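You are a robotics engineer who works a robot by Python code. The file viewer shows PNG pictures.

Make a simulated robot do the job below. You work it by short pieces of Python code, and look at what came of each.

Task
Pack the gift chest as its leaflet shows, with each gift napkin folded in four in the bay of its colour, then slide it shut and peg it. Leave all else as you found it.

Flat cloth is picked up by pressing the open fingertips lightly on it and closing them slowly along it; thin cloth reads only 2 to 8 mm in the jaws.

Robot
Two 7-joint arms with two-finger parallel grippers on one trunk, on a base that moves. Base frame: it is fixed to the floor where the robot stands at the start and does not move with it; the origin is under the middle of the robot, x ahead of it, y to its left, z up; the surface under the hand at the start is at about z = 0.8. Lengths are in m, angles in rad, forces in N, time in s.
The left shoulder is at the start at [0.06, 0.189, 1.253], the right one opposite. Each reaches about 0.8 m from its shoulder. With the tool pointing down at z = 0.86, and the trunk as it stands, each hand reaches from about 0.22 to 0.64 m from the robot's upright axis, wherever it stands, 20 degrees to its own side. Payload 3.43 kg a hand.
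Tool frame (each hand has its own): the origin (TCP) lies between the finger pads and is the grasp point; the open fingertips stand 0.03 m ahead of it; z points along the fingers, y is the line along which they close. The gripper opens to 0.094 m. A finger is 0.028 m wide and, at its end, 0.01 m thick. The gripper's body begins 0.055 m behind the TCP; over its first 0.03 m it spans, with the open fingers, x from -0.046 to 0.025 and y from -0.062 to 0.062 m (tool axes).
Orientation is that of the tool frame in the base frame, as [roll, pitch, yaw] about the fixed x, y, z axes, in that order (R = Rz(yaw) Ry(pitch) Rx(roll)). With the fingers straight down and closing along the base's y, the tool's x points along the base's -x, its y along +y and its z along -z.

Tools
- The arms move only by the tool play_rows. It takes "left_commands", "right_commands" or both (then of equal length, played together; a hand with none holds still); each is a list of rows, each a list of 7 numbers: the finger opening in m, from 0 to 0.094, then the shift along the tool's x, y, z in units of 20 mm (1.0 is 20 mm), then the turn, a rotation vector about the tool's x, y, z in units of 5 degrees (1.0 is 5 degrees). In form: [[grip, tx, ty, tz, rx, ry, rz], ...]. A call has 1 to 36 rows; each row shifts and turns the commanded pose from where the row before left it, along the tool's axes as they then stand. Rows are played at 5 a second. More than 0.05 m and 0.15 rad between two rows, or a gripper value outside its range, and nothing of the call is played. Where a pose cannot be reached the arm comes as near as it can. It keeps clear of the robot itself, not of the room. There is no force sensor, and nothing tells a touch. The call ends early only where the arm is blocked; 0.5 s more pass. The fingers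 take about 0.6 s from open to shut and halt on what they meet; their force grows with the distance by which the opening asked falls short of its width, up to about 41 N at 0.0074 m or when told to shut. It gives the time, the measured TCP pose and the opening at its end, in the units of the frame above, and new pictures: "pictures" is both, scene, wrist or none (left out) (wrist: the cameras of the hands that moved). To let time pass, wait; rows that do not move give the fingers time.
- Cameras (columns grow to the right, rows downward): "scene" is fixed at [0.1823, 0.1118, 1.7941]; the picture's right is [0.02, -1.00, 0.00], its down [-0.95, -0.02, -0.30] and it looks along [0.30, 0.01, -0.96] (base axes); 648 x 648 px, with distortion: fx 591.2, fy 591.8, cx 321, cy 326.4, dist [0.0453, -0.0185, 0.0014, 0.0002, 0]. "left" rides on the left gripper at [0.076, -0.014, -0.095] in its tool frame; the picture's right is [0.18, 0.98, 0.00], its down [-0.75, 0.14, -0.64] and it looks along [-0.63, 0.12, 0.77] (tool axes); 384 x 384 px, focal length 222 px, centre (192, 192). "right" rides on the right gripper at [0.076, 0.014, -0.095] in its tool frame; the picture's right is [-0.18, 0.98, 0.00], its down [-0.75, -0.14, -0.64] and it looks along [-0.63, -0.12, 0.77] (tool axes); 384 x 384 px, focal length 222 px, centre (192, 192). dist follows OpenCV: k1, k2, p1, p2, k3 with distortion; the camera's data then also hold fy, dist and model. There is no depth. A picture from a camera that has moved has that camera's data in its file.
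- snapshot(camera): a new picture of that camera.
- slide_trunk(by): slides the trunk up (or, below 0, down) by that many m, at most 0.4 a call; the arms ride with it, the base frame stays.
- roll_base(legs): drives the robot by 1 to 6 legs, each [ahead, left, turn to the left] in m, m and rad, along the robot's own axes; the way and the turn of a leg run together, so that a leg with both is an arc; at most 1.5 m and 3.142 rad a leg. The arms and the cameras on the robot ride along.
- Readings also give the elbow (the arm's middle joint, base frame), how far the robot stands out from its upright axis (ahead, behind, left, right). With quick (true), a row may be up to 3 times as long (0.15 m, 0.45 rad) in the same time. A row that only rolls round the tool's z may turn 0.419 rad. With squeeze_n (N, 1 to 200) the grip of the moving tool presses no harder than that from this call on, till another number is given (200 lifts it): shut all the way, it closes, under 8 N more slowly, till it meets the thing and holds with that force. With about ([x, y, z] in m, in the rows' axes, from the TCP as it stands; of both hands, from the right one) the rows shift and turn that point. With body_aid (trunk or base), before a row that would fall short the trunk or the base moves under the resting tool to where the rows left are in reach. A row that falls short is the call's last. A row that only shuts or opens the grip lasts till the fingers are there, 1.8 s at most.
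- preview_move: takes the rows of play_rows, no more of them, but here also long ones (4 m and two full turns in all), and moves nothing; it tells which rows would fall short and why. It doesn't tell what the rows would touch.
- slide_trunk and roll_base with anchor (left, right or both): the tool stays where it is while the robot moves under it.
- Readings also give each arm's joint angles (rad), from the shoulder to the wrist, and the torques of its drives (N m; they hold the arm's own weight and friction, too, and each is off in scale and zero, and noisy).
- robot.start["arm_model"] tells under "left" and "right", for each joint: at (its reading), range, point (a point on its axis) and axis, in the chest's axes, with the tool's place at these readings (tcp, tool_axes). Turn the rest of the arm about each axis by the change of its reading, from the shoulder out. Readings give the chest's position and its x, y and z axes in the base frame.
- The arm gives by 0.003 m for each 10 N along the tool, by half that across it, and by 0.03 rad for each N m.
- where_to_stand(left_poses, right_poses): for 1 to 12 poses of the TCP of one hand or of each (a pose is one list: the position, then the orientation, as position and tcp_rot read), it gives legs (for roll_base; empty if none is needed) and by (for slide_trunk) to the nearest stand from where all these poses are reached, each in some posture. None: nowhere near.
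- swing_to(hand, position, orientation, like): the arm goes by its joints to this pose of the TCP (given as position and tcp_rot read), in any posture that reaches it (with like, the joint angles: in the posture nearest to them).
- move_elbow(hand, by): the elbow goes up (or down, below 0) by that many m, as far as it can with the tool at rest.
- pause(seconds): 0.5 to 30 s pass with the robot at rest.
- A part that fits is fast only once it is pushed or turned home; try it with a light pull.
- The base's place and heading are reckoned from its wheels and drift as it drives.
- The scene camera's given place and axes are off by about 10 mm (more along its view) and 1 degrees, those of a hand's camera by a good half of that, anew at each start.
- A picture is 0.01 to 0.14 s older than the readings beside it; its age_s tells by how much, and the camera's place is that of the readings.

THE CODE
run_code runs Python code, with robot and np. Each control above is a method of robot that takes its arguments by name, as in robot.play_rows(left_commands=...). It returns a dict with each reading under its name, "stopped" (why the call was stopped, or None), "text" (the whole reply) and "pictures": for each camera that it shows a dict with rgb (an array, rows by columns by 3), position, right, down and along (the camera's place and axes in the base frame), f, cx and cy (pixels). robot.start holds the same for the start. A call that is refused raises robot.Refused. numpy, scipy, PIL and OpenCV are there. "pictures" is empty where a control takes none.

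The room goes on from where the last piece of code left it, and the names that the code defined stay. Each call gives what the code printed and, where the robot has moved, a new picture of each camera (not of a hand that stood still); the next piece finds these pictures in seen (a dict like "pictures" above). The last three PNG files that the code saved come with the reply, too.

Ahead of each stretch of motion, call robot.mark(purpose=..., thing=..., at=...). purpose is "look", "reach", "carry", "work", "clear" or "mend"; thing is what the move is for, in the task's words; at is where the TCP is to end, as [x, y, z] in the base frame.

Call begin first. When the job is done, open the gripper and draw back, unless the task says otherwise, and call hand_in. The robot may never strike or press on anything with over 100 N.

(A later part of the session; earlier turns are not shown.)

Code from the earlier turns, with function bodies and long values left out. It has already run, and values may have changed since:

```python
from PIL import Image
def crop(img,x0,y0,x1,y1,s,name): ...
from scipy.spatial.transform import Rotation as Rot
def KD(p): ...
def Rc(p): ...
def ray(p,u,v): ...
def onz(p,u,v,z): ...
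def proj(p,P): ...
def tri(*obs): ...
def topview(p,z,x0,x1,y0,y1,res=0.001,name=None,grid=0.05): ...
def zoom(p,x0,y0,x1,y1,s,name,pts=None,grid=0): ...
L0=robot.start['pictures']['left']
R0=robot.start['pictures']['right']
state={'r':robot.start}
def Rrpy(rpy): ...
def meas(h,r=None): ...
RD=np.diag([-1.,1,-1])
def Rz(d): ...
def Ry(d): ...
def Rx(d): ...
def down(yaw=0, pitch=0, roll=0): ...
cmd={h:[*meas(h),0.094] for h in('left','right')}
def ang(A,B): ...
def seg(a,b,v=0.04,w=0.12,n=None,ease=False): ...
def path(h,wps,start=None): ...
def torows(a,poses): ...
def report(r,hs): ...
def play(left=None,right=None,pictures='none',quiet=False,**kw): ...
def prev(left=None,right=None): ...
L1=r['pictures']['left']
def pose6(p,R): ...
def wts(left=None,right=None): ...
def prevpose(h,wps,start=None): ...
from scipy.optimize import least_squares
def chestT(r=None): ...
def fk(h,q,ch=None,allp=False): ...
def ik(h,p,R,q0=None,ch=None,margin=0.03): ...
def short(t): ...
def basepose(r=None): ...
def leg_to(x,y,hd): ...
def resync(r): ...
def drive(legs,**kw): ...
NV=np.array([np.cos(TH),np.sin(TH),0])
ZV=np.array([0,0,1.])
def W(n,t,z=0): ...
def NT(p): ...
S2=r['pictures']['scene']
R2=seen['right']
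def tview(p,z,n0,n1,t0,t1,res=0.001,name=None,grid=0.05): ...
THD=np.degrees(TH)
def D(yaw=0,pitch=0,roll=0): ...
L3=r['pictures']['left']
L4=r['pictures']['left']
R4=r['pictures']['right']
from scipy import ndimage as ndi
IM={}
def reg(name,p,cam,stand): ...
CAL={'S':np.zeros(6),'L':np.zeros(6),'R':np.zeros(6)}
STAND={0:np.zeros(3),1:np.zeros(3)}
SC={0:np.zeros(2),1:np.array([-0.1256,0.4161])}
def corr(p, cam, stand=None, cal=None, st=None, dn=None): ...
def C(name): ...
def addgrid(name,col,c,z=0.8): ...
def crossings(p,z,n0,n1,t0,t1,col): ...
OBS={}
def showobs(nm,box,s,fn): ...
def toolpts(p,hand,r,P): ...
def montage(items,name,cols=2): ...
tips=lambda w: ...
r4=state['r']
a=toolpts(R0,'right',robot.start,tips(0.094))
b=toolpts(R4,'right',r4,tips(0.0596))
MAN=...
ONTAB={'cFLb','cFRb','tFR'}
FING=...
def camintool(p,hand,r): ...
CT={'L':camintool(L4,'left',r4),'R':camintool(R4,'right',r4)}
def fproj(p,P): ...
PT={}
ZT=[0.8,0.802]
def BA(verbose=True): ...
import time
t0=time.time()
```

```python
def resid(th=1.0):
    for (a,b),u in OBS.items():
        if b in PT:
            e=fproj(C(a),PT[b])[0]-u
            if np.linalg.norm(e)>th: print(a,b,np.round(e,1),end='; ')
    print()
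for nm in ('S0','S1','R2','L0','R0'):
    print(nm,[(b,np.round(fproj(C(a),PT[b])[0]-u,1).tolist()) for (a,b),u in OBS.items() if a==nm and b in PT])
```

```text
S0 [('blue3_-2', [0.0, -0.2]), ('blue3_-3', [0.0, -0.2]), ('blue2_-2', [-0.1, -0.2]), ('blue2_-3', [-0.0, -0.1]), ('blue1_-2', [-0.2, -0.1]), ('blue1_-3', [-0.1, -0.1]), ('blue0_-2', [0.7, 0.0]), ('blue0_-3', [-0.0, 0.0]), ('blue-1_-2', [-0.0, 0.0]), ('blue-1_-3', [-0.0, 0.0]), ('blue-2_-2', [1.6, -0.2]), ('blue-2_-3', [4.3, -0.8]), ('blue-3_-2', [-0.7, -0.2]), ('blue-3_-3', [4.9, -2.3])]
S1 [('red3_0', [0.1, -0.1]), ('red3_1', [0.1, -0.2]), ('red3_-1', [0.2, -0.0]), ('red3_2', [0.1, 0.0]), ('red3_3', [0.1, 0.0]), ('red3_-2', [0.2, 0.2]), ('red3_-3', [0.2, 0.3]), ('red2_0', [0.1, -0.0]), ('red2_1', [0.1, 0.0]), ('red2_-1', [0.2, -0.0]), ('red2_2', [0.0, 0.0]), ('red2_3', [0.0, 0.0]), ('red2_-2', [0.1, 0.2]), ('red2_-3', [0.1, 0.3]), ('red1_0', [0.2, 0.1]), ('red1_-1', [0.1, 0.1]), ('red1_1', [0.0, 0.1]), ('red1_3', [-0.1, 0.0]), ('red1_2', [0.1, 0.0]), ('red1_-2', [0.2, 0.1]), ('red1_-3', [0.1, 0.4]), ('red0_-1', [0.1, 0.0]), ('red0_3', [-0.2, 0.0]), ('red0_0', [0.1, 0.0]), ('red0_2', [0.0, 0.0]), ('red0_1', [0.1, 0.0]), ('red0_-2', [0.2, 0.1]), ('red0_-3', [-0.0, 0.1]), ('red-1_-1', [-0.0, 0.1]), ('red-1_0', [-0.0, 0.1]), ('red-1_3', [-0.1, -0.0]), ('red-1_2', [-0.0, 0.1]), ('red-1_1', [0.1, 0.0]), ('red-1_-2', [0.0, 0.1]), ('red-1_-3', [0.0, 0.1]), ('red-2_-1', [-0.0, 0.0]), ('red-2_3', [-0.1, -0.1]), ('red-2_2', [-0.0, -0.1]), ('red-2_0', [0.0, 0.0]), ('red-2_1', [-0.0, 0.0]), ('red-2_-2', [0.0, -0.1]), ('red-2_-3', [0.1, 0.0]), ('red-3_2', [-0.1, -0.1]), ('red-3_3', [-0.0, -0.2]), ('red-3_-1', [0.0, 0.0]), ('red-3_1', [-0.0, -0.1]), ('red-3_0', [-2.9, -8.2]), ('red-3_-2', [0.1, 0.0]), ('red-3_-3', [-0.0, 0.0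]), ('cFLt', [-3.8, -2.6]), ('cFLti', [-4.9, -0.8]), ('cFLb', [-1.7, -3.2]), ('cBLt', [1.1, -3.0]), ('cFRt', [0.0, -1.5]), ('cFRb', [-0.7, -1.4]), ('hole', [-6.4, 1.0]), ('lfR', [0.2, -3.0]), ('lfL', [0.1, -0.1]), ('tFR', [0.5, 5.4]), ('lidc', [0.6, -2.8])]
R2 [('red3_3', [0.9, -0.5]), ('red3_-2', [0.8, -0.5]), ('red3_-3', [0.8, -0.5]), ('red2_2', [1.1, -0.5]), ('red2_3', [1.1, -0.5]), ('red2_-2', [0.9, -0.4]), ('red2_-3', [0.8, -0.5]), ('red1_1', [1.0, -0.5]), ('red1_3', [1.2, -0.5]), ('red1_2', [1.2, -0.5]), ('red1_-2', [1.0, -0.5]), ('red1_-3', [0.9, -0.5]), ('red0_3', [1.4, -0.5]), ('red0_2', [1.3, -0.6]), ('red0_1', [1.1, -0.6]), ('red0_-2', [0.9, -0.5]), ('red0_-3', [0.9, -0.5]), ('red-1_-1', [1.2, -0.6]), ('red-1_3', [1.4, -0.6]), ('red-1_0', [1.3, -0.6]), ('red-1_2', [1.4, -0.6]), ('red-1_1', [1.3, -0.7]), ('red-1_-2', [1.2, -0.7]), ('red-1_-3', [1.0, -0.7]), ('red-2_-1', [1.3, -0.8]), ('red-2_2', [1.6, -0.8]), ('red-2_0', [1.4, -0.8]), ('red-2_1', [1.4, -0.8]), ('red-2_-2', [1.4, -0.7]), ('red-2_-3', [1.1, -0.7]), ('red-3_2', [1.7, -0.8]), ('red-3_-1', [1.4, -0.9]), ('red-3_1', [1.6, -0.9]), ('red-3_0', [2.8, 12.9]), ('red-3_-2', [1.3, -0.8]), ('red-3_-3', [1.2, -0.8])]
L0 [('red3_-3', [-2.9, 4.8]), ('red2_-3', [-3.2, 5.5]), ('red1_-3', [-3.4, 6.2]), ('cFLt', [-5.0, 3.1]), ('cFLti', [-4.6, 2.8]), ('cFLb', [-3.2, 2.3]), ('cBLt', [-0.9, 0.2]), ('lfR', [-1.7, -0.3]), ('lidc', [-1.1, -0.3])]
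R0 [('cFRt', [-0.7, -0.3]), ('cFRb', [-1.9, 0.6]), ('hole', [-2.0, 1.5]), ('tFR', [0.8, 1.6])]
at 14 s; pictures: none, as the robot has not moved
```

```python
def BA(verbose=True,iters=12,sp=0.0008,sr=0.002):
    from collections import Counter
    cnt=Counter(b for a,b in OBS);pts=[k for k in cnt if cnt[k]>=2]
    ims=sorted({a for a,b in OBS if b in pts});sts=[s for s in STAND if s!=0]
    pi={k:i for i,k in enumerate(pts)}
    P0=np.array([PT[k] if k in PT else tri(*[(C(a),*u) for (a,b),u in OBS.items() if b==k])[0] for k in pts])
    grid=np.array([k.startswith(('red','blue')) for k in pts]);tab=np.array([k in ONTAB for k in pts])
    P0[grid,2]=ZT[1]
    ob={im:([pi[b] for (a,b) in OBS if a==im and b in pi],np.array([u for (a,b),u in OBS.items() if a==im and b in pi])) for im in ims}
    sig={im:np.where(grid[ob[im][0]],0.3,0.5)[:,None] for im in ims}
    wt={im:np.ones((len(ob[im][0]),1)) for im in ims}
    x=np.r_[CAL['S'],CAL['L'],CAL['R'],np.concatenate([STAND[s] for s in sts]),np.zeros(6*len(ims)),ZT,0.0135,0.03,0,P0.ravel()]
    o1=18;o2=o1+3*len(sts);o3=o2+6*len(ims);o4=o3+5
    def unpack(x): return {'S':x[:6],'L':x[6:12],'R':x[12:18]},{0:np.zeros(3),**{s:x[o1+3*i:o1+3*i+3] for i,s in enumerate(sts)}},x[o2:o3].reshape(-1,6),x[o3:o4],x[o4:].reshape(-1,3)
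    gi=np.nonzero(grid)[0];ti=np.nonzero(tab)[0]
    same=[(pi[a],pi[b]) for a,b in SAMEZ if a in pi and b in pi]
    def f(x,det=False):
        cal,st,dn,m,P=unpack(x);res=[];info={};own=[]
        for j,im in enumerate(ims):
            i=IM[im];q=corr(i['p'],i['cam'],i['stand'],cal[i['cam']],st[i['stand']],dn[j])
            e=fproj(q,P[ob[im][0]])-ob[im][1];res.append((e/sig[im]*wt[im]).ravel());info[im]=e;own.append(np.repeat(ob[im][0],2))
        res+=[(P[gi,2]-m[1])/0.0004,(P[ti,2]-m[0])/0.001];own+=[gi,ti]
        for j,im in enumerate(ims): res.append(dn[j]/(np.r_[[sr]*3,[sp]*3]*(0.01 if IM[im]['cam']=='S' else 1)))
        for c in'LR':
            F=np.array(FING[c]);q=corr(CT[c],c,None,cal[c])
            e=fproj(q,np.c_[F[:,1]*m[2],F[:,2]*(F[:,0]/2+m[4]),np.full(len(F),m[3])])-F[:,3:];res.append((e/0.6).ravel());info['f'+c]=e
        res+=[cal['S']/np.r_[[0.015]*3,[0.01]*3],cal['L']/np.r_[[0.009]*3,[0.005]*3],cal['R']/np.r_[[0.009]*3,[0.005]*3]]
        res+=[st[s]/np.array([0.03,0.03,0.04]) for s in sts]
        res+=[np.array([(m[1]-m[0]-0.002)/0.0015,(m[2]-0.0135)/0.001,(m[3]-0.03)/0.0005,m[4]/0.0005])]
        res+=[np.array([(P[a,2]-P[b,2])/0.0005 for a,b in same])]
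        if det: return info,np.concatenate(own).astype(int)
        return np.concatenate(res)
    for it in range(iters):
        info,own=f(x,True)
        if it>=2:
            for im in ims: wt[im]=1/np.sqrt(1+((info[im]/sig[im])**2).sum(1,keepdims=True)/9)
        r0=f(x);J=np.zeros((len(r0),len(x)));h=1e-6
        for k in range(o4):
            y=x.copy();y[k]+=h;J[:,k]=(f(y)-r0)/h
        for a in range(3):
            y=x.copy();y[o4+a::3]+=h;d=(f(y)-r0)/h
            J[np.arange(len(own)),o4+3*own+a]=d[:len(own)]
        for k,(a,b) in enumerate(same):
            row=len(r0)-len(same)+k;J[row,o4+3*a+2]=1/0.0005;J[row,o4+3*b+2]=-1/0.0005
        H=J.T@J+np.eye(len(x))*30;x=x-np.linalg.solve(H,J.T@r0)
    cal,st,dn,m,P=unpack(x);CAL.update({k:v.copy() for k,v in cal.items()});STAND.update({k:v.copy() for k,v in st.items()});ZT[:]=m[:2]
    for k in pts: PT[k]=P[pi[k]].copy()
    for j,im in enumerate(ims): IM[im]['dn']=dn[j].copy()
    if verbose:
        sd=np.sqrt(np.diag(np.linalg.inv(H)));info,_=f(x,True)
        for i,k in enumerate('SLR'): print(k,'deg',np.degrees(CAL[k][:3]),'mm',CAL[k][3:]*1000,'sd',np.round(np.degrees(sd[6*i:6*i+3]),2),np.round(sd[6*i+3:6*i+6]*1000,1))
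        print('stands',STAND);print('ztab,zcloth,finger',m,'sd',sd[o3:o4])
        print({k:round(float(np.sqrt((e**2).mean())),2) for k,e in info.items()})
        print({im:np.round(dn[j]*1000,1).tolist() for j,im in enumerate(ims) if IM[im]['cam']!='S'})
        print('outliers',[(im,pts[i],np.round(e,1).tolist()) for im in ims for i,e in zip(ob[im][0],info[im]) if np.linalg.norm(e)>1.5])
def C(name): i=IM[name]; return corr(i['p'],i['cam'],i['stand'],dn=i.get('dn'))
SAMEZ=[('cFLt','cBLt'),('cFLt','cFLti'),('cFLt','cFRt'),('lfL','lfR')]
for k in [('R2','red-3_0'),('L1','blue-2_-3'),('L1','blue-3_-3'),('L1','blue-2_-2'),('L1','blue-3_-2')]: print(k,OBS.pop(k,None))
PT.clear();CAL={k:np.zeros(6) for k in'SLR'};STAND[1]=np.zeros(3);ZT=[0.8,0.802]
BA()
for k in MAN: print(k,NT(PT[k]))
```

```text
('R2', 'red-3_0') [293.8159  46.8656]
('L1', 'blue-2_-3') [266.1496  45.4338]
('L1', 'blue-3_-3') [274.7703  21.6676]
('L1', 'blue-2_-2') [283.4561  52.9097]
('L1', 'blue-3_-2') [293.0259  29.2441]
S deg [-0.5802 -0.1132 -0.6236] mm [  5.4612   9.5814 -13.225 ] sd [0.19 0.14 0.1 ] [2.7 3.3 1.7]
L deg [0.3552 0.3207 0.0376] mm [ 2.6738 -1.6231 -3.3444] sd [0.11 0.1  0.08] [0.3 0.5 0.9]
R deg [ 0.2362 -0.0934 -0.1807] mm [ 6.7314 -2.0785 -3.6368] sd [0.13 0.14 0.11] [0.4 0.5 0.9]
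stands {0: array([0., 0., 0.]), 1: array([-0.0032, -0.0012,  0.0111])}
ztab,zcloth,finger [0.7982 0.7995 0.0138 0.03   0.0006] sd [0.0017 0.0009 0.0001 0.0005 0.0002]
{'L0': 0.1, 'L1': 0.05, 'L2': 0.04, 'L3': 0.08, 'L4': 0.05, 'R0': 0.24, 'R2': 0.05, 'R4': 0.1, 'S0': 0.06, 'S1': 0.1, 'fL': 0.65, 'fR': 0.47}
{'L0': [-0.1, 0.9, -1.2, 0.3, -0.1, 0.4], 'L1': [0.7, -0.8, -0.1, -0.3, -0.5, 0.7], 'L2': [-0.1, -0.8, -0.3, -0.2, 0.1, -0.1], 'L3': [-0.4, 0.4, 0.3, 0.4, 0.3, -0.3], 'L4': [0.2, 0.7, -0.3, 0.0, 0.1, -0.2], 'R0': [0.9, -0.6, 0.4, -0.1, -0.2, -0.1], 'R2': [0.2, -0.6, 0.5, -0.2, -0.2, -0.4], 'R4': [-0.4, -0.0, 0.0, -0.4, 0.0, -0.2]}
outliers []
cFLt [ 0.3358 -0.0752  0.9053]
cFLti [ 0.3363 -0.0871  0.9054]
cFLb [ 0.3366 -0.0774  0.7983]
cBLt [ 0.5921 -0.0646  0.9054]
cFRt [ 0.3479 -0.3713  0.9053]
cFRb [ 0.3496 -0.3716  0.7985]
hole [ 0.3523 -0.2228  0.889 ]
lfR [ 0.6339 -0.0257  0.8022]
lfL [0.622  0.3954 0.8022]
tFR [ 0.2564 -0.4926  0.7982]
lidc [ 0.666  -0.0609  0.8163]
at 14 s; pictures: none, as the robot has not moved
```

```python
CUR=[1]
def odo(P,s=None):
    s=CUR[0] if s is None else s
    st=STAND[s];c=np.r_[SC[s],0];A=Rz(np.degrees(st[2]))
    return (np.array(P)-c-np.r_[st[:2],0])@A+c
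def wld(P,s=None):
    s=CUR[0] if s is None else s
    st=STAND[s];c=np.r_[SC[s],0];A=Rz(np.degrees(st[2]))
    return (np.array(P)-c)@A.T+c+np.r_[st[:2],0]
def H(p,cam): return corr(p,cam,None)   # hand picture in the present odometry frame
for col in('red','blue'):
    for i in(-3,0,3):
        print(col,i,[np.round(NT(odo(PT[k]))[:2],4).tolist() for k in['%s%d_%d'%(col,i,j) for j in range(-3,4)] if k in PT])
def outline(p,col,c,z=0.8,half=0.14,res=0.0005):
    im=tview(p,z,c[0]-half,c[0]+half,c[1]-half,c[1]+half,res,None,0).astype(float)
    im=ndi.gaussian_filter(im,(1,1,0));R_,G_,B_=im[...,0],im[...,1],im[...,2]
    m=((R_>1.45*G_)&(np.abs(G_-B_)<0.16*R_)) if col=='red' else (B_>1.45*R_)&(B_>1.2*G_)
    m=ndi.binary_closing(m,np.ones((17,17)));m=ndi.binary_opening(m,np.ones((5,5)))
    return m,c[0]+half,c[1]+half
p=dict(C('S1'));
m,n1,t1=outline(p,'red',(0.39,0.32))
for t in(0.23,0.25,0.28,0.32,0.35,0.39,0.41):
    col=np.nonzero(m[:,int((t1-t)/0.0005)])[0];a,b=n1-col.min()*0.0005,n1-col.max()*0.0005
    print(t,round(a,4),round(b,4),NT(odo(W((a+b)/2,t,0.8))))
for n in(0.30,0.39,0.47):
    row=np.nonzero(m[int((n1-n)/0.0005)])[0];a,b=t1-row.min()*0.0005,t1-row.max()*0.0005
    print(n,NT(odo(W(n,a,0.8))),NT(odo(W(n,b,0.8))))
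```

```text
red -3 [[0.2952, 0.2343], [0.2989, 0.264], [0.3, 0.2935], [0.2995, 0.3523], [0.301, 0.3813], [0.3001, 0.4114]]
red 0 [[0.383, 0.2256], [0.3877, 0.2564], [0.3913, 0.2864], [0.3905, 0.3173], [0.3889, 0.3478], [0.3886, 0.3781], [0.3891, 0.4085]]
red 3 [[0.4723, 0.2283], [0.4757, 0.2578], [0.4804, 0.2874], [0.4823, 0.3172], [0.4805, 0.3463], [0.4781, 0.3758], [0.4774, 0.4051]]
blue -3 []
blue 0 [[0.3819, 0.4844], [0.3866, 0.5153], [0.3875, 0.6372], [0.3878, 0.6677]]
blue 3 [[0.4715, 0.4873], [0.4748, 0.5167], [0.4794, 0.5464], [0.4813, 0.5762], [0.4795, 0.6054], [0.477, 0.6348], [0.4763, 0.6642]]
0.23 0.4905 0.2715 [0.3821 0.2259 0.8   ]
0.25 0.4915 0.2745 [0.3844 0.2459 0.8   ]
0.28 0.495 0.276 [0.3872 0.2758 0.8   ]
0.32 0.4995 0.2755 [0.3896 0.3158 0.8   ]
0.35 0.4975 0.2755 [0.389  0.3458 0.8   ]
0.39 0.494 0.277 [0.3884 0.3858 0.8   ]
0.41 0.4935 0.276 [0.3879 0.4058 0.8   ]
0.3 [0.3034 0.4323 0.8   ] [0.301  0.2158 0.8   ]
0.39 [0.3934 0.4298 0.8   ] [0.3909 0.2063 0.8   ]
0.47 [0.4734 0.4259 0.8   ] [0.471  0.2094 0.8   ]
at 14 s; pictures: none, as the robot has not moved
```

```python
def jac(h,q):
    P,R,pts=fk(h,q,allp=True);J=np.zeros((6,7));e=1e-6
    for i in range(7):
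        d=np.array(q,float);d[i]+=e;P2,R2_=fk(h,d);J[:3,i]=(P2-P)/e;J[3:,i]=Rot.from_matrix(R2_@R.T).as_rotvec()/e
    return J
def force(h,r0,r1):
    J=jac(h,r1[h+'_joint angles']);dt=np.array(r1[h+'_joint torques'])-np.array(r0[h+'_joint torques'])
    w=np.array([1,1,1,2,4,4,4.]);F=-np.linalg.lstsq((J[:3].T)*w[:,None],dt*w,rcond=None)[0]
    return NT(F)
aL=(0.3895,0.388);aR=(0.386,0.249)
robot.mark(purpose='reach',thing='red gift napkin',at=list(W(*aL,0.829)))
pl=path('left',[dict(p=W(*aL,0.842),g=0.05,n=4,ease=True),dict(p=W(*aL,0.835),n=2)])
pr=path('right',[dict(p=W(*aR,0.842),g=0.05,n=4,ease=True),dict(p=W(*aR,0.835),n=2)])
ra=play(left=pl,right=pr)
for z in(0.831,0.828):
    r=play(left=path('left',[dict(p=W(*aL,z),n=2)]),right=path('right',[dict(p=W(*aR,z),n=2)]))
    print(z,'F',force('left',ra,r),force('right',ra,r))
```

```text
left p [0.2806 0.4729 0.8355] rpy [ 3.139 -0.001  1.824] w 0.0504 err mm [ 0.7 -0.3  0.5] deg [ 0.09 -0.13  0.01]
   q [-0.595, 1.253, 0.173, 1.468, -0.007, 0.246, -0.965] tau [-0.66, -15.02, -8.39, -1.01, 0.02, -0.11, -0.01]
right p [0.3109 0.3368 0.834 ] rpy [ 3.138  0.002 -1.318] w 0.0499 err mm [-0.5 -0.9 -1. ] deg [ 0.06  0.23 -0.02]
   q [-0.014, 1.005, 0.548, 1.546, 0.068, 0.044, -1.627] tau [-0.63, -10.84, -7.64, -2.04, -0.14, -0.09, -0.04]
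t 16.1 stopped None trunk [-0.825, 0.165] base [-0.1256, 0.4161, 0.252]
left p [0.2798 0.4725 0.8321] rpy [ 3.139 -0.001  1.824] w 0.0504 err mm [-0.1 -0.7  1.1] deg [ 0.09 -0.13  0.01]
   q [-0.597, 1.264, 0.171, 1.456, -0.007, 0.246, -0.963] tau [-0.51, -15.01, -8.35, -0.94, 0.05, -0.14, -0.04]
right p [0.31   0.3356 0.8321] rpy [ 3.138  0.002 -1.318] w 0.0499 err mm [-1.4 -2.1  1.1] deg [ 0.06  0.23 -0.02]
   q [-0.012, 1.014, 0.552, 1.538, 0.072, 0.04, -1.634] tau [-1.0, -10.78, -7.78, -2.06, -0.2, -0.14, -0.01]
t 17.0 stopped None trunk [-0.825, 0.165] base [-0.1256, 0.4161, 0.252]
0.831 F [-0.1166 -0.1355  0.1857] [-0.1917 -0.9723  0.3372]
left p [0.2805 0.4723 0.8323] rpy [ 3.139 -0.001  1.823] w 0.0504 err mm [ 0.6 -0.9  4.3] deg [ 0.09 -0.13 -0.05]
   q [-0.597, 1.271, 0.169, 1.447, -0.003, 0.251, -0.967] tau [-0.86, -12.24, -7.51, -1.23, 0.1, -0.22, -0.04]
right p [0.3102 0.3349 0.8308] rpy [ 3.141  0.002 -1.318] w 0.0499 err mm [-1.2 -2.8  2.8] deg [ 0.1   0.06 -0.02]
   q [-0.012, 1.019, 0.552, 1.534, 0.072, 0.038, -1.632] tau [-1.34, -9.09, -6.75, -2.14, -0.22, -0.02, 0.02]
t 17.6 stopped None trunk [-0.825, 0.165] base [-0.1256, 0.4161, 0.252]
0.828 F [-0.7052  1.3084  6.8283] [-0.2728 -2.2007  5.2107]
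at 18 s; pictures: scene, right, left
```

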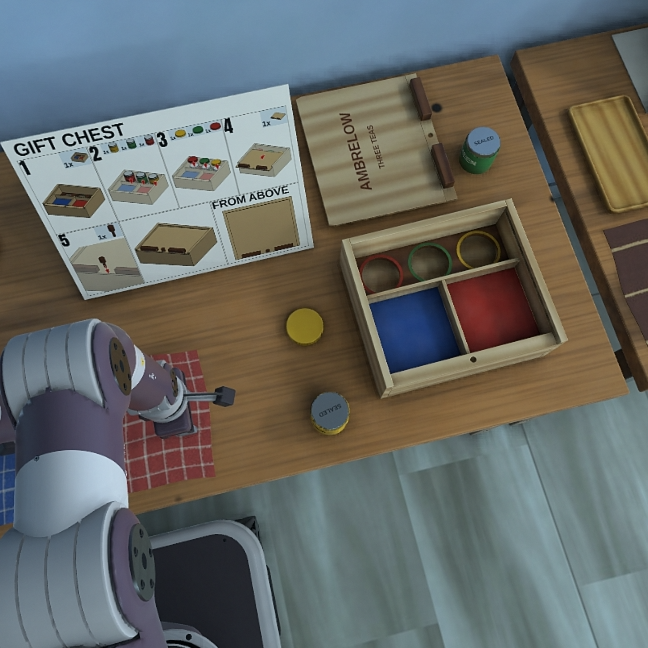

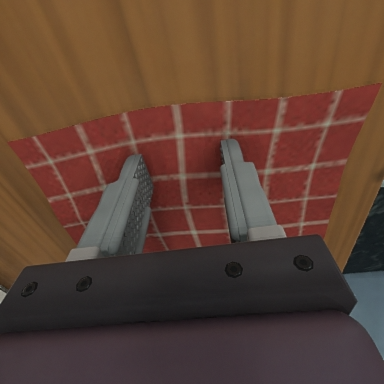

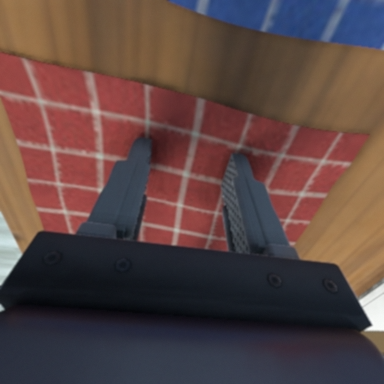

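```python
robot.mark(purpose='work',thing='red gift napkin (first fold)',at=list(W(*aL,0.828)))
r=play(left=path('left',[dict(g=0.0,n=11),dict(n=1)]),right=path('right',[dict(g=0.0,n=11),dict(n=1)]),pictures='both')
print(force('left',ra,r),force('right',ra,r))
montage([(r['pictures']['left'],(0,0,384,260),2.5,None),(r['pictures']['right'],(0,0,384,260),2.5,None)],'a.png',cols=1)
```

```text
left p [0.2804 0.4714 0.8304] rpy [3.138 0.001 1.823] w 0.0023 err mm [ 0.5 -1.8  2.4] deg [-0.   -0.21 -0.05]
   q [-0.599, 1.271, 0.169, 1.445, -0.005, 0.251, -0.967] tau [-0.24, -11.74, -6.51, -0.23, -0.04, 0.1, -0.03]
right p [0.3098 0.3347 0.8308] rpy [-3.141  0.005 -1.314] w 0.002 err mm [-1.6 -3.   2.8] deg [0.29 0.04 0.21]
   q [-0.012, 1.009, 0.567, 1.525, 0.096, 0.038, -1.66] tau [-0.82, -9.29, -6.1, -1.81, -0.22, -0.07, -0.06]
t 22.3 stopped None trunk [-0.825, 0.165] base [-0.1256, 0.4161, 0.252]
[-0.1199 -1.1911  6.6492] [ 0.0894 -0.4451  5.1648]
at 22 s; pictures: scene, right, left, a.png
```

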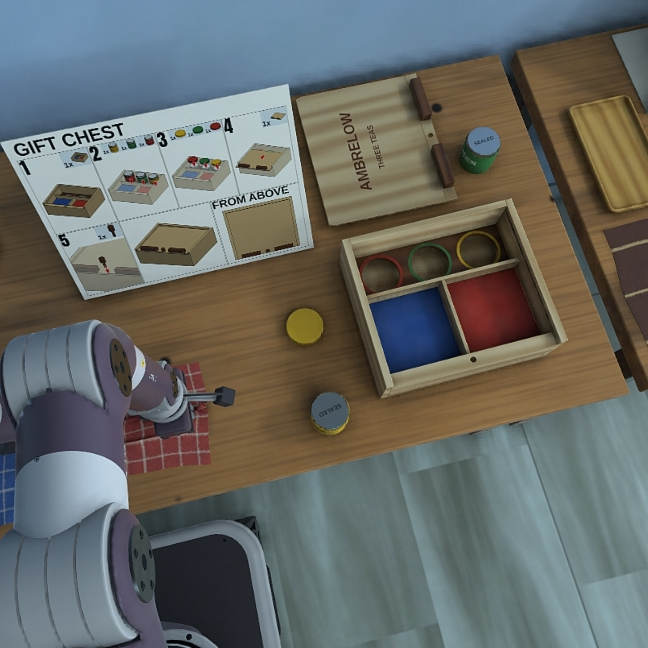

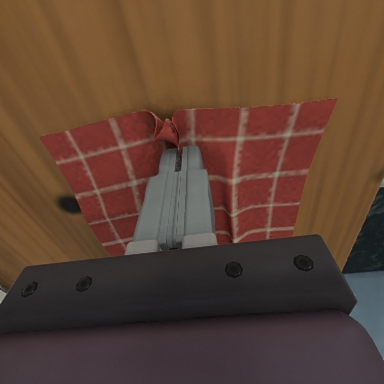

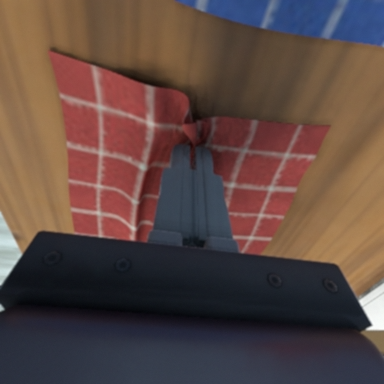

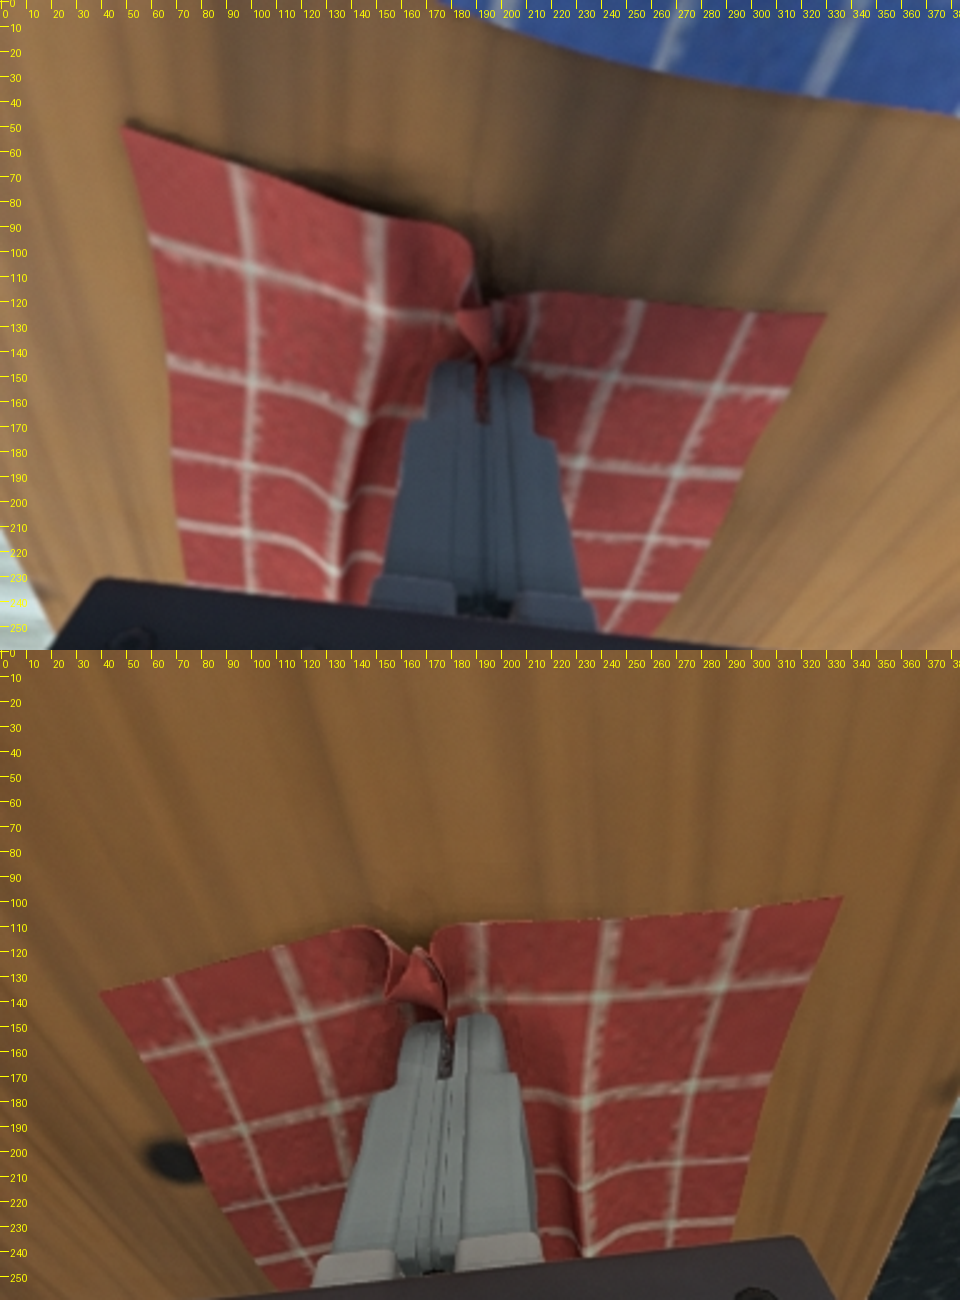

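```python
pL=H(r['pictures']['left'],'L');pR=H(r['pictures']['right'],'R')
print('L near,far corner',NT(onz(pL,49,48,0.8)),NT(onz(pL,330,125,0.8)))
print('R near,far corner',NT(onz(pR,337,97,0.8)),NT(onz(pR,39,136,0.8)))
robot.mark(purpose='work',thing='red gift napkin (first fold)',at=list(W(*aL,0.955)))
r=play(left=path('left',[dict(p=W(*aL,0.955),n=9,ease=True)]),right=path('right',[dict(p=W(*aR,0.955),n=9,ease=True)]),pictures='both')
montage([(r['pictures']['left'],(60,0,320,260),2.5,None),(r['pictures']['right'],(60,0,320,260),2.5,None),(r['pictures']['scene'],(80,330,260,510),3.6,None)],'a.png',cols=2)
```

```text
L near,far corner [0.3117 0.4374 0.8   ] [0.4682 0.4272 0.8   ]
R near,far corner [0.2931 0.2187 0.8   ] [0.4676 0.2105 0.8   ]
left p [0.2793 0.4716 0.9541] rpy [-3.14  -0.001  1.822] w 0.0023 err mm [-0.6 -1.6 -0.9] deg [ 0.03  0.1  -0.11]
   q [-0.599, 0.915, 0.161, 1.688, -0.005, 0.379, -0.967] tau [-0.29, -13.98, -8.5, -1.53, 0.01, -0.14, -0.04]
right p [0.3096 0.3376 0.9567] rpy [ 3.14   0.005 -1.314] w 0.002 err mm [-1.8 -0.1  1.7] deg [0.25 0.16 0.21]
   q [-0.017, 0.621, 0.515, 1.805, 0.023, 0.201, -1.581] tau [-0.81, -9.97, -8.82, -2.83, -0.2, 0.01, -0.02]
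t 24.6 stopped None trunk [-0.825, 0.165] base [-0.1256, 0.4161, 0.252]
at 25 s; pictures: scene, right, left, a.png
```

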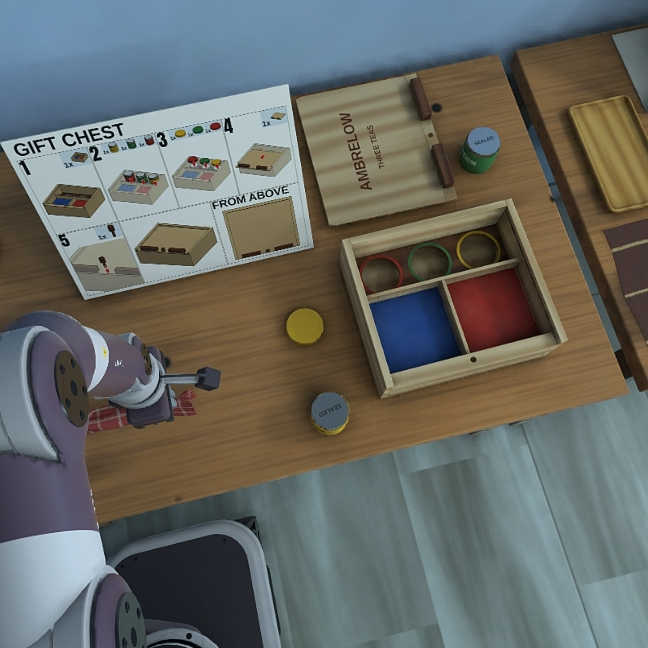

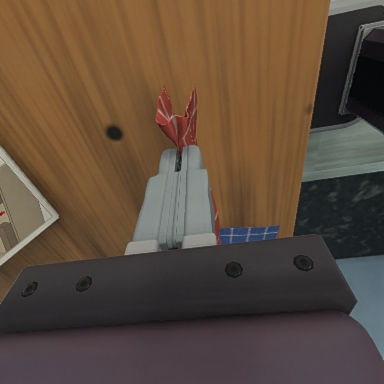

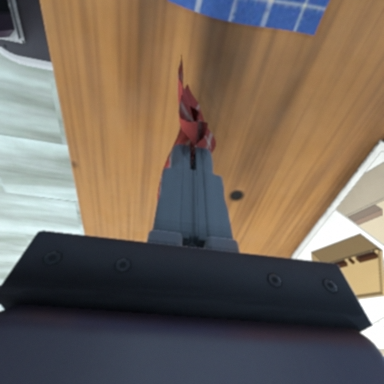

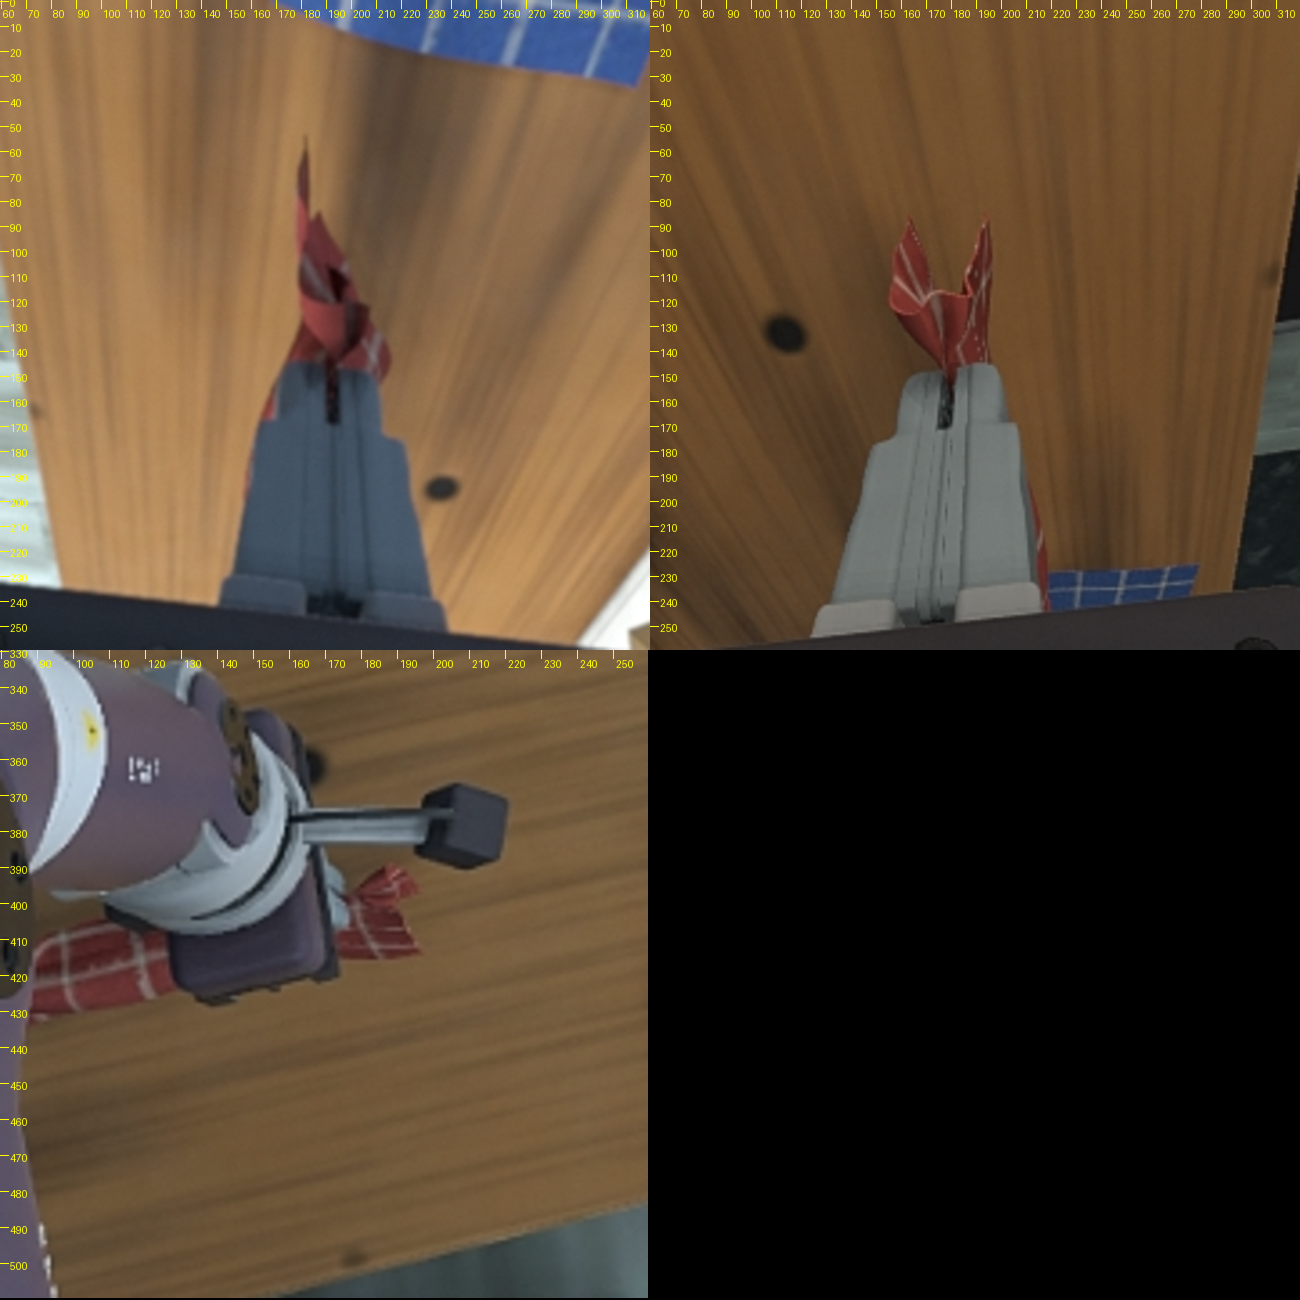

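```python
def O(yaw=0,ln=0,lt=0):
    # yaw in the table frame; fingers lean by ln toward +n and by lt toward +t
    return Rz(THD)@Ry(-ln)@Rx(lt)@Rz(yaw)@RD
def tip(P,R): return np.array(P)-0.03*R[:,2]
def laywps(t,yaw,n0,lean=28):
    R1=O(yaw,6);R2=O(yaw,lean)
    return [dict(p=tip(W(n0,t,0.899),R1),R=R1,n=4,ease=True),dict(p=tip(W(n0-0.11,t,0.811),R2),R=R2,n=11)]
pl=path('left',laywps(aL[1],-90,0.435));pr=path('right',laywps(aR[1],90,0.432))
prev(left=pl,right=pr)
def simq(h,poses,q=None):
    q=np.array(state['r'][h+'_joint angles'] if q is None else q);out=[]
    for p,R,g in poses:
        q,e=ik(h,p,R,q);out.append(np.r_[q,e])
    return np.array(out)
print(np.round(simq('left',pl)[::2],2));print(np.round(simq('right',pr)[::2],2))
```

```text
every row is in reach
[[-0.59  0.94  0.16  1.66 -0.03  0.37 -0.95  0.  ]
 [-0.57  1.01  0.14  1.6  -0.14  0.33 -0.87  0.  ]
 [-0.59  1.01  0.18  1.61 -0.34  0.24 -0.66  0.  ]
 [-0.64  0.86  0.52  1.49 -0.88  0.16 -0.06  0.  ]
 [-0.7   0.64  1.04  1.17 -1.16  0.2   0.26  0.  ]
 [-0.77  0.52  1.39  0.92 -1.32  0.25  0.49  0.  ]
 [-0.85  0.48  1.63  0.72 -1.46  0.31  0.69  0.  ]
 [-0.94  0.54  1.63  0.74 -1.75  0.4   1.08  0.  ]]
[[-0.02  0.66  0.51  1.77 -0.    0.18 -1.55  0.  ]
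 [-0.02  0.73  0.49  1.7  -0.01  0.13 -1.54  0.  ]
 [-0.02  0.71  0.59  1.67 -0.09  0.03 -1.46  0.  ]
 [-0.02  0.7   0.69  1.72  0.02 -0.17 -1.58  0.  ]
 [-0.02  0.73  0.74  1.78  0.02 -0.38 -1.57  0.  ]
 [-0.02  0.78  0.79  1.82  0.01 -0.6  -1.56  0.  ]
 [-0.03  0.87  0.83  1.83  0.02 -0.81 -1.56  0.  ]
 [-0.03  0.97  0.88  1.82  0.02 -1.02 -1.55  0.  ]]
at 25 s; pictures: scene
```

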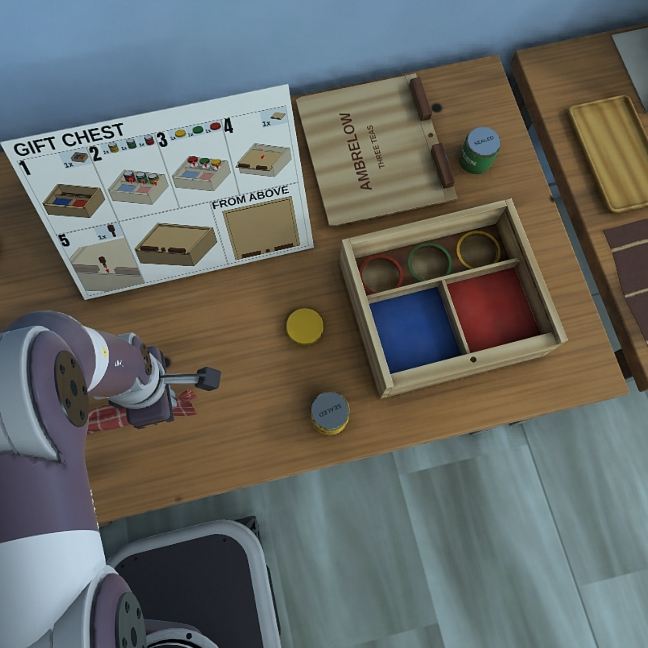

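```python
robot.mark(purpose='work',thing='red gift napkin (first fold)',at=list(pl[-1][0]))
r=play(left=pl,right=pr,pictures='both')
def show3(r,name='a.png'):
    P=r['pictures'];it=[(P[k],(0,0,384,270),2,None) for k in('left','right') if k in P]
    montage(it,name,cols=2)
show3(r)
```

```text
left p [0.2053 0.4531 0.8382] rpy [2.651 0.    1.824] w 0.0023 err mm [ 1.4 -0.4  0.7] deg [ 0.03 -0.11  0.01]
   q [-0.939, 0.508, 1.646, 0.75, -1.74, 0.394, 1.063] tau [0.48, -8.91, -6.18, -0.33, 0.14, 0.55, -0.06]
right p [0.237  0.3161 0.8403] rpy [-2.654  0.005 -1.311] w 0.002 err mm [ 1.2 -2.1  2.8] deg [0.26 0.13 0.39]
   q [-0.017, 0.92, 0.904, 1.84, 0.0, -1.012, -1.56] tau [-0.11, -8.27, -4.48, 0.88, 0.19, -0.52, -0.03]
t 28.4 stopped None trunk [-0.825, 0.165] base [-0.1256, 0.4161, 0.252]
at 28 s; pictures: scene, right, left, a.png
```

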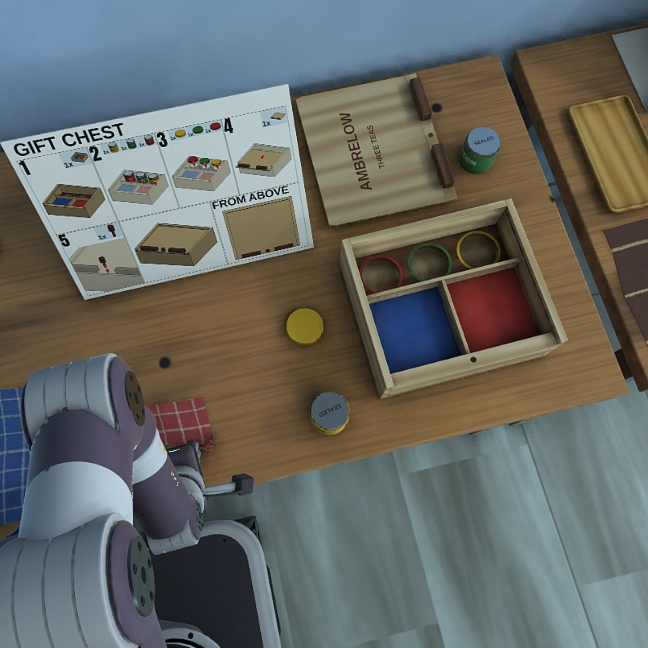

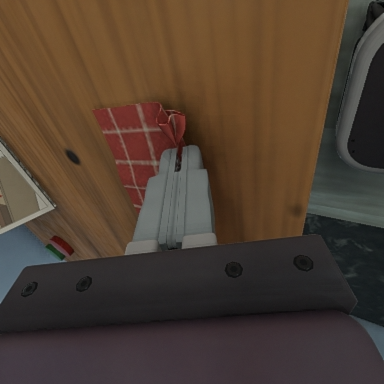

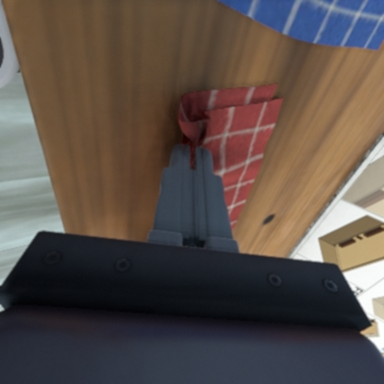

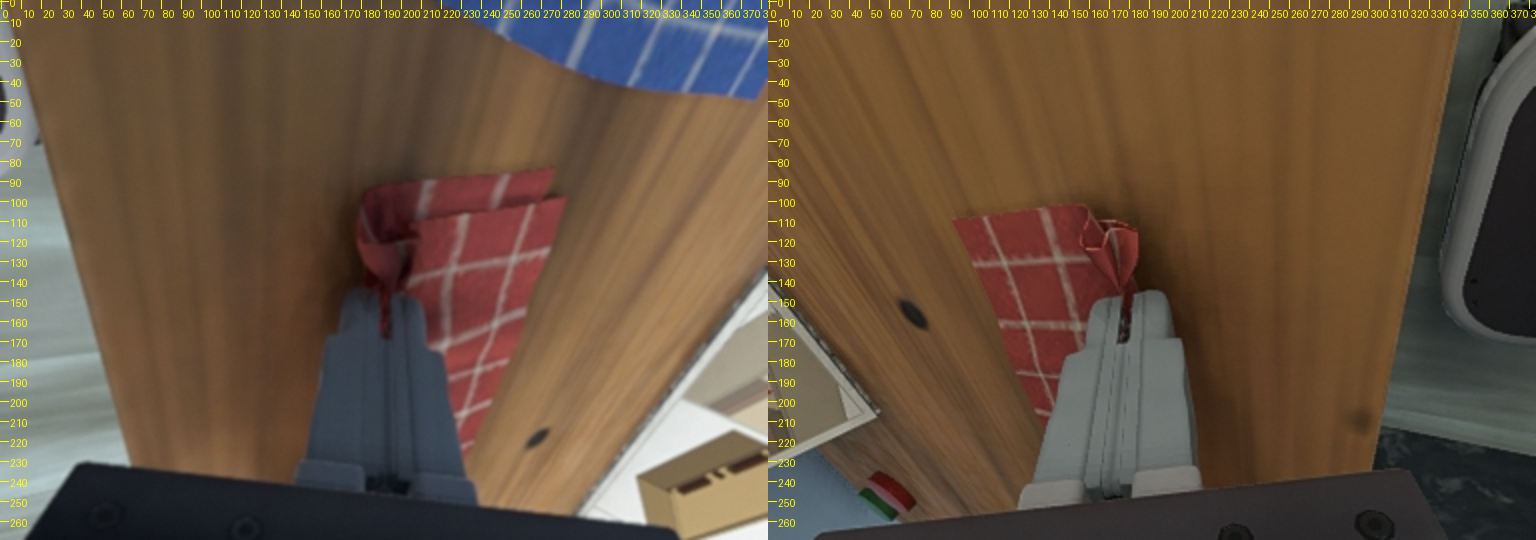

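```python
def release(h,lean=28,g=0.026):
    p,R,_=cmd[h];u=NV*np.cos(np.radians(lean))+ZV*np.sin(np.radians(lean))
    p1=p+u*(g/2-0.001);p2=p1-R[:,2]*0.035-NV*0.012
    return [dict(p=p1,g=g,n=3),dict(n=1),dict(p=p2,n=4)]
robot.mark(purpose='clear',thing='red gift napkin',at=list(W(0.36,0.388,0.93)))
pl=path('left',release('left')+[dict(p=W(0.36,0.41,0.94),R=O(-90),g=0.05,n=8,ease=True)])
pr=path('right',release('right')+[dict(p=W(0.36,0.26,0.94),R=O(90),g=0.05,n=8,ease=True)])
r=play(left=pl,right=pr,pictures='both')
L5=r['pictures']['left'];R5=r['pictures']['right']
tview(H(L5,'L'),0.803,0.24,0.48,0.15,0.48,0.0004,'a.png')
tview(H(R5,'R'),0.803,0.24,0.48,0.15,0.48,0.0004,'b.png')
```

```text
left p [0.2467 0.4871 0.9406] rpy [3.136 0.001 1.826] w 0.0496 err mm [0.8 0.  0.6] deg [ 0.03 -0.32  0.12]
   q [-0.592, 0.974, 0.01, 1.934, -0.007, 0.216, -0.969] tau [-0.92, -13.57, -7.78, -0.8, -0.04, -0.17, 0.02]
right p [0.2845 0.3401 0.9424] rpy [ 3.14   0.003 -1.32 ] w 0.05 err mm [ 1.1 -1.8  2.4] deg [ 0.14  0.13 -0.13]
   q [-0.049, 0.672, 0.466, 1.923, 0.028, 0.082, -1.548] tau [-0.9, -9.49, -7.64, -1.99, -0.15, -0.14, -0.01]
t 33.6 stopped None trunk [-0.825, 0.165] base [-0.1256, 0.4161, 0.252]
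at 34 s; pictures: scene, right, left, a.png, b.png
```

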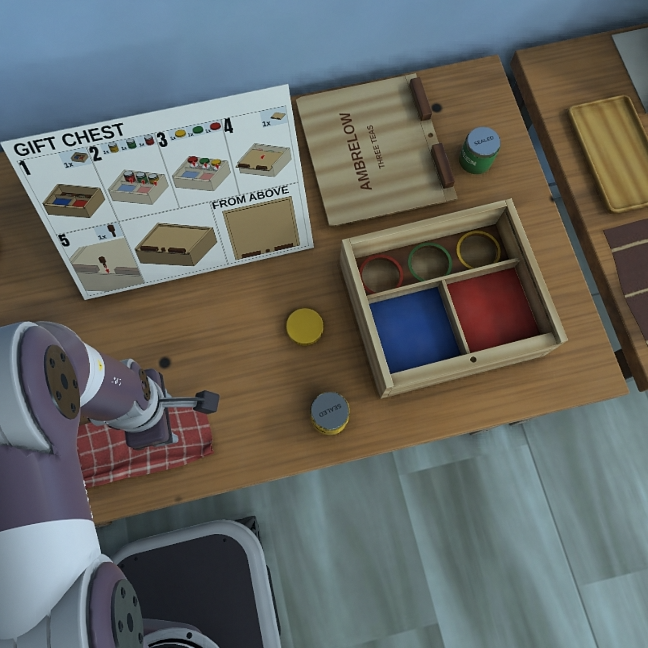

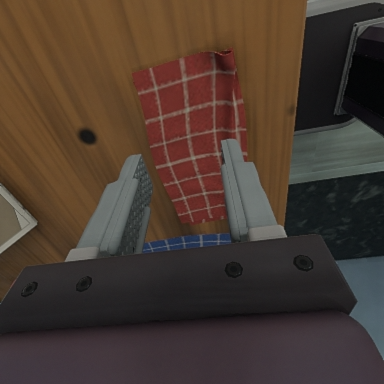

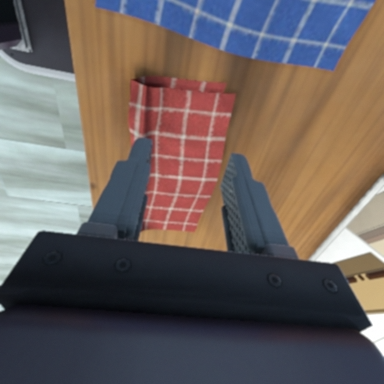

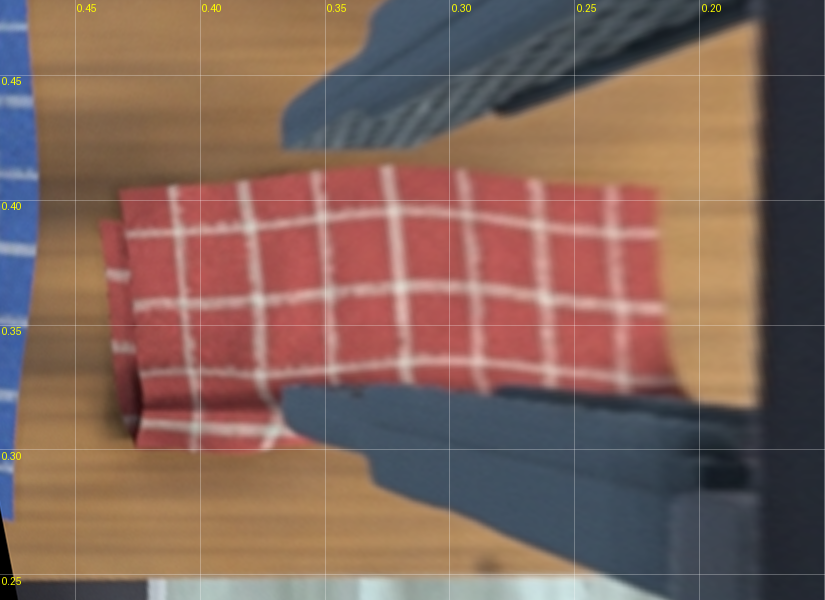

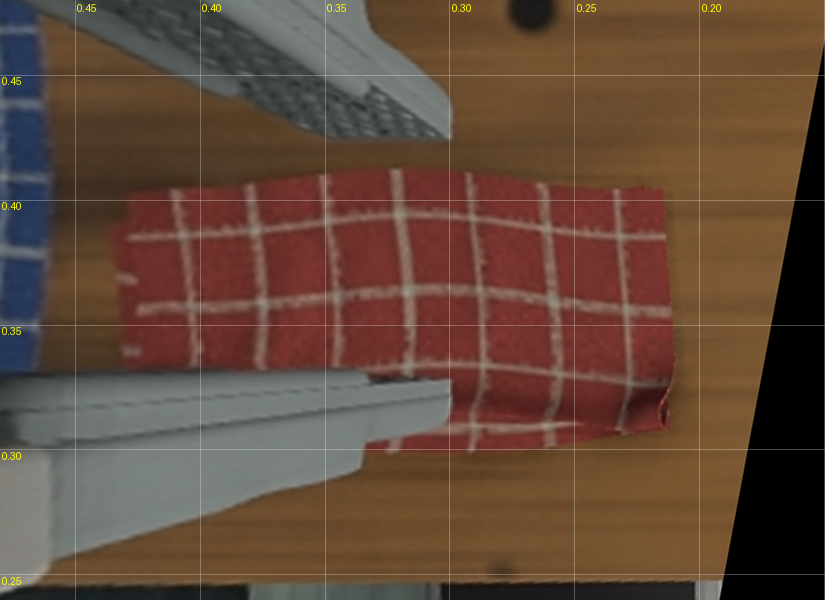

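```python
def bez(a,c,b,n,R0_,R1,g0,g1):
    out=[];rv=Rot.from_matrix(R0_.T@R1).as_rotvec()
    for i in range(1,n+1):
        s=i/n;s=0.4*s+0.6*(3*s*s-2*s**3)
        out.append([(1-s)**2*np.array(a)+2*s*(1-s)*np.array(c)+s*s*np.array(b),R0_@Rot.from_rotvec(rv*s).as_matrix(),g0+(g1-g0)*s])
    return out
def curve(h,c,b,n,R=None,g=None,start=None):
    a=start or cmd[h];return bez(a[0],c,b,n,a[1],a[1] if R is None else R,a[2],a[2] if g is None else g)
bL=(0.388,0.647);bR=(0.3855,0.508)
robot.mark(purpose='reach',thing='blue gift napkin',at=list(W(*bL,0.828)))
pl=curve('left',W(*bL,0.94),W(*bL,0.836),13);pr=curve('right',W(*bR,0.94),W(*bR,0.836),13)
if 'every row' in prev(left=pl,right=pr)['text']:
    ra=play(left=pl,right=pr,pictures='wrist')
    L6=ra['pictures']['left'];R6=ra['pictures']['right'];show3(ra)
    tview(H(L6,'L'),0.80,0.26,0.52,0.44,0.72,0.0004,'b.png',grid=0.02)
    tview(H(R6,'R'),0.80,0.26,0.52,0.44,0.72,0.0004,'c.png',grid=0.02)
```

```text
every row is in reach
left p [0.2128 0.7237 0.8378] rpy [3.137 0.002 1.827] w 0.0496 err mm [-0.8  0.2  1.8] deg [-0.04 -0.28  0.18]
   q [0.077, 1.175, 0.188, 1.787, -0.054, -0.016, -1.59] tau [-0.7, -13.15, -7.36, 0.16, 0.03, -0.05, 0.01]
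right p [0.2454 0.5877 0.8388] rpy [ 3.14   0.001 -1.32 ] w 0.05 err mm [-0.6 -0.6  2.8] deg [ 0.03  0.1  -0.13]
   q [-0.66, 1.192, 0.307, 1.314, 0.005, 0.328, -0.915] tau [-0.85, -12.48, -9.0, -3.79, -0.19, -0.09, 0.0]
t 37.2 stopped None trunk [-0.825, 0.165] base [-0.1256, 0.4161, 0.252]
at 37 s; pictures: scene, right, left, a.png, b.png, c.png
```

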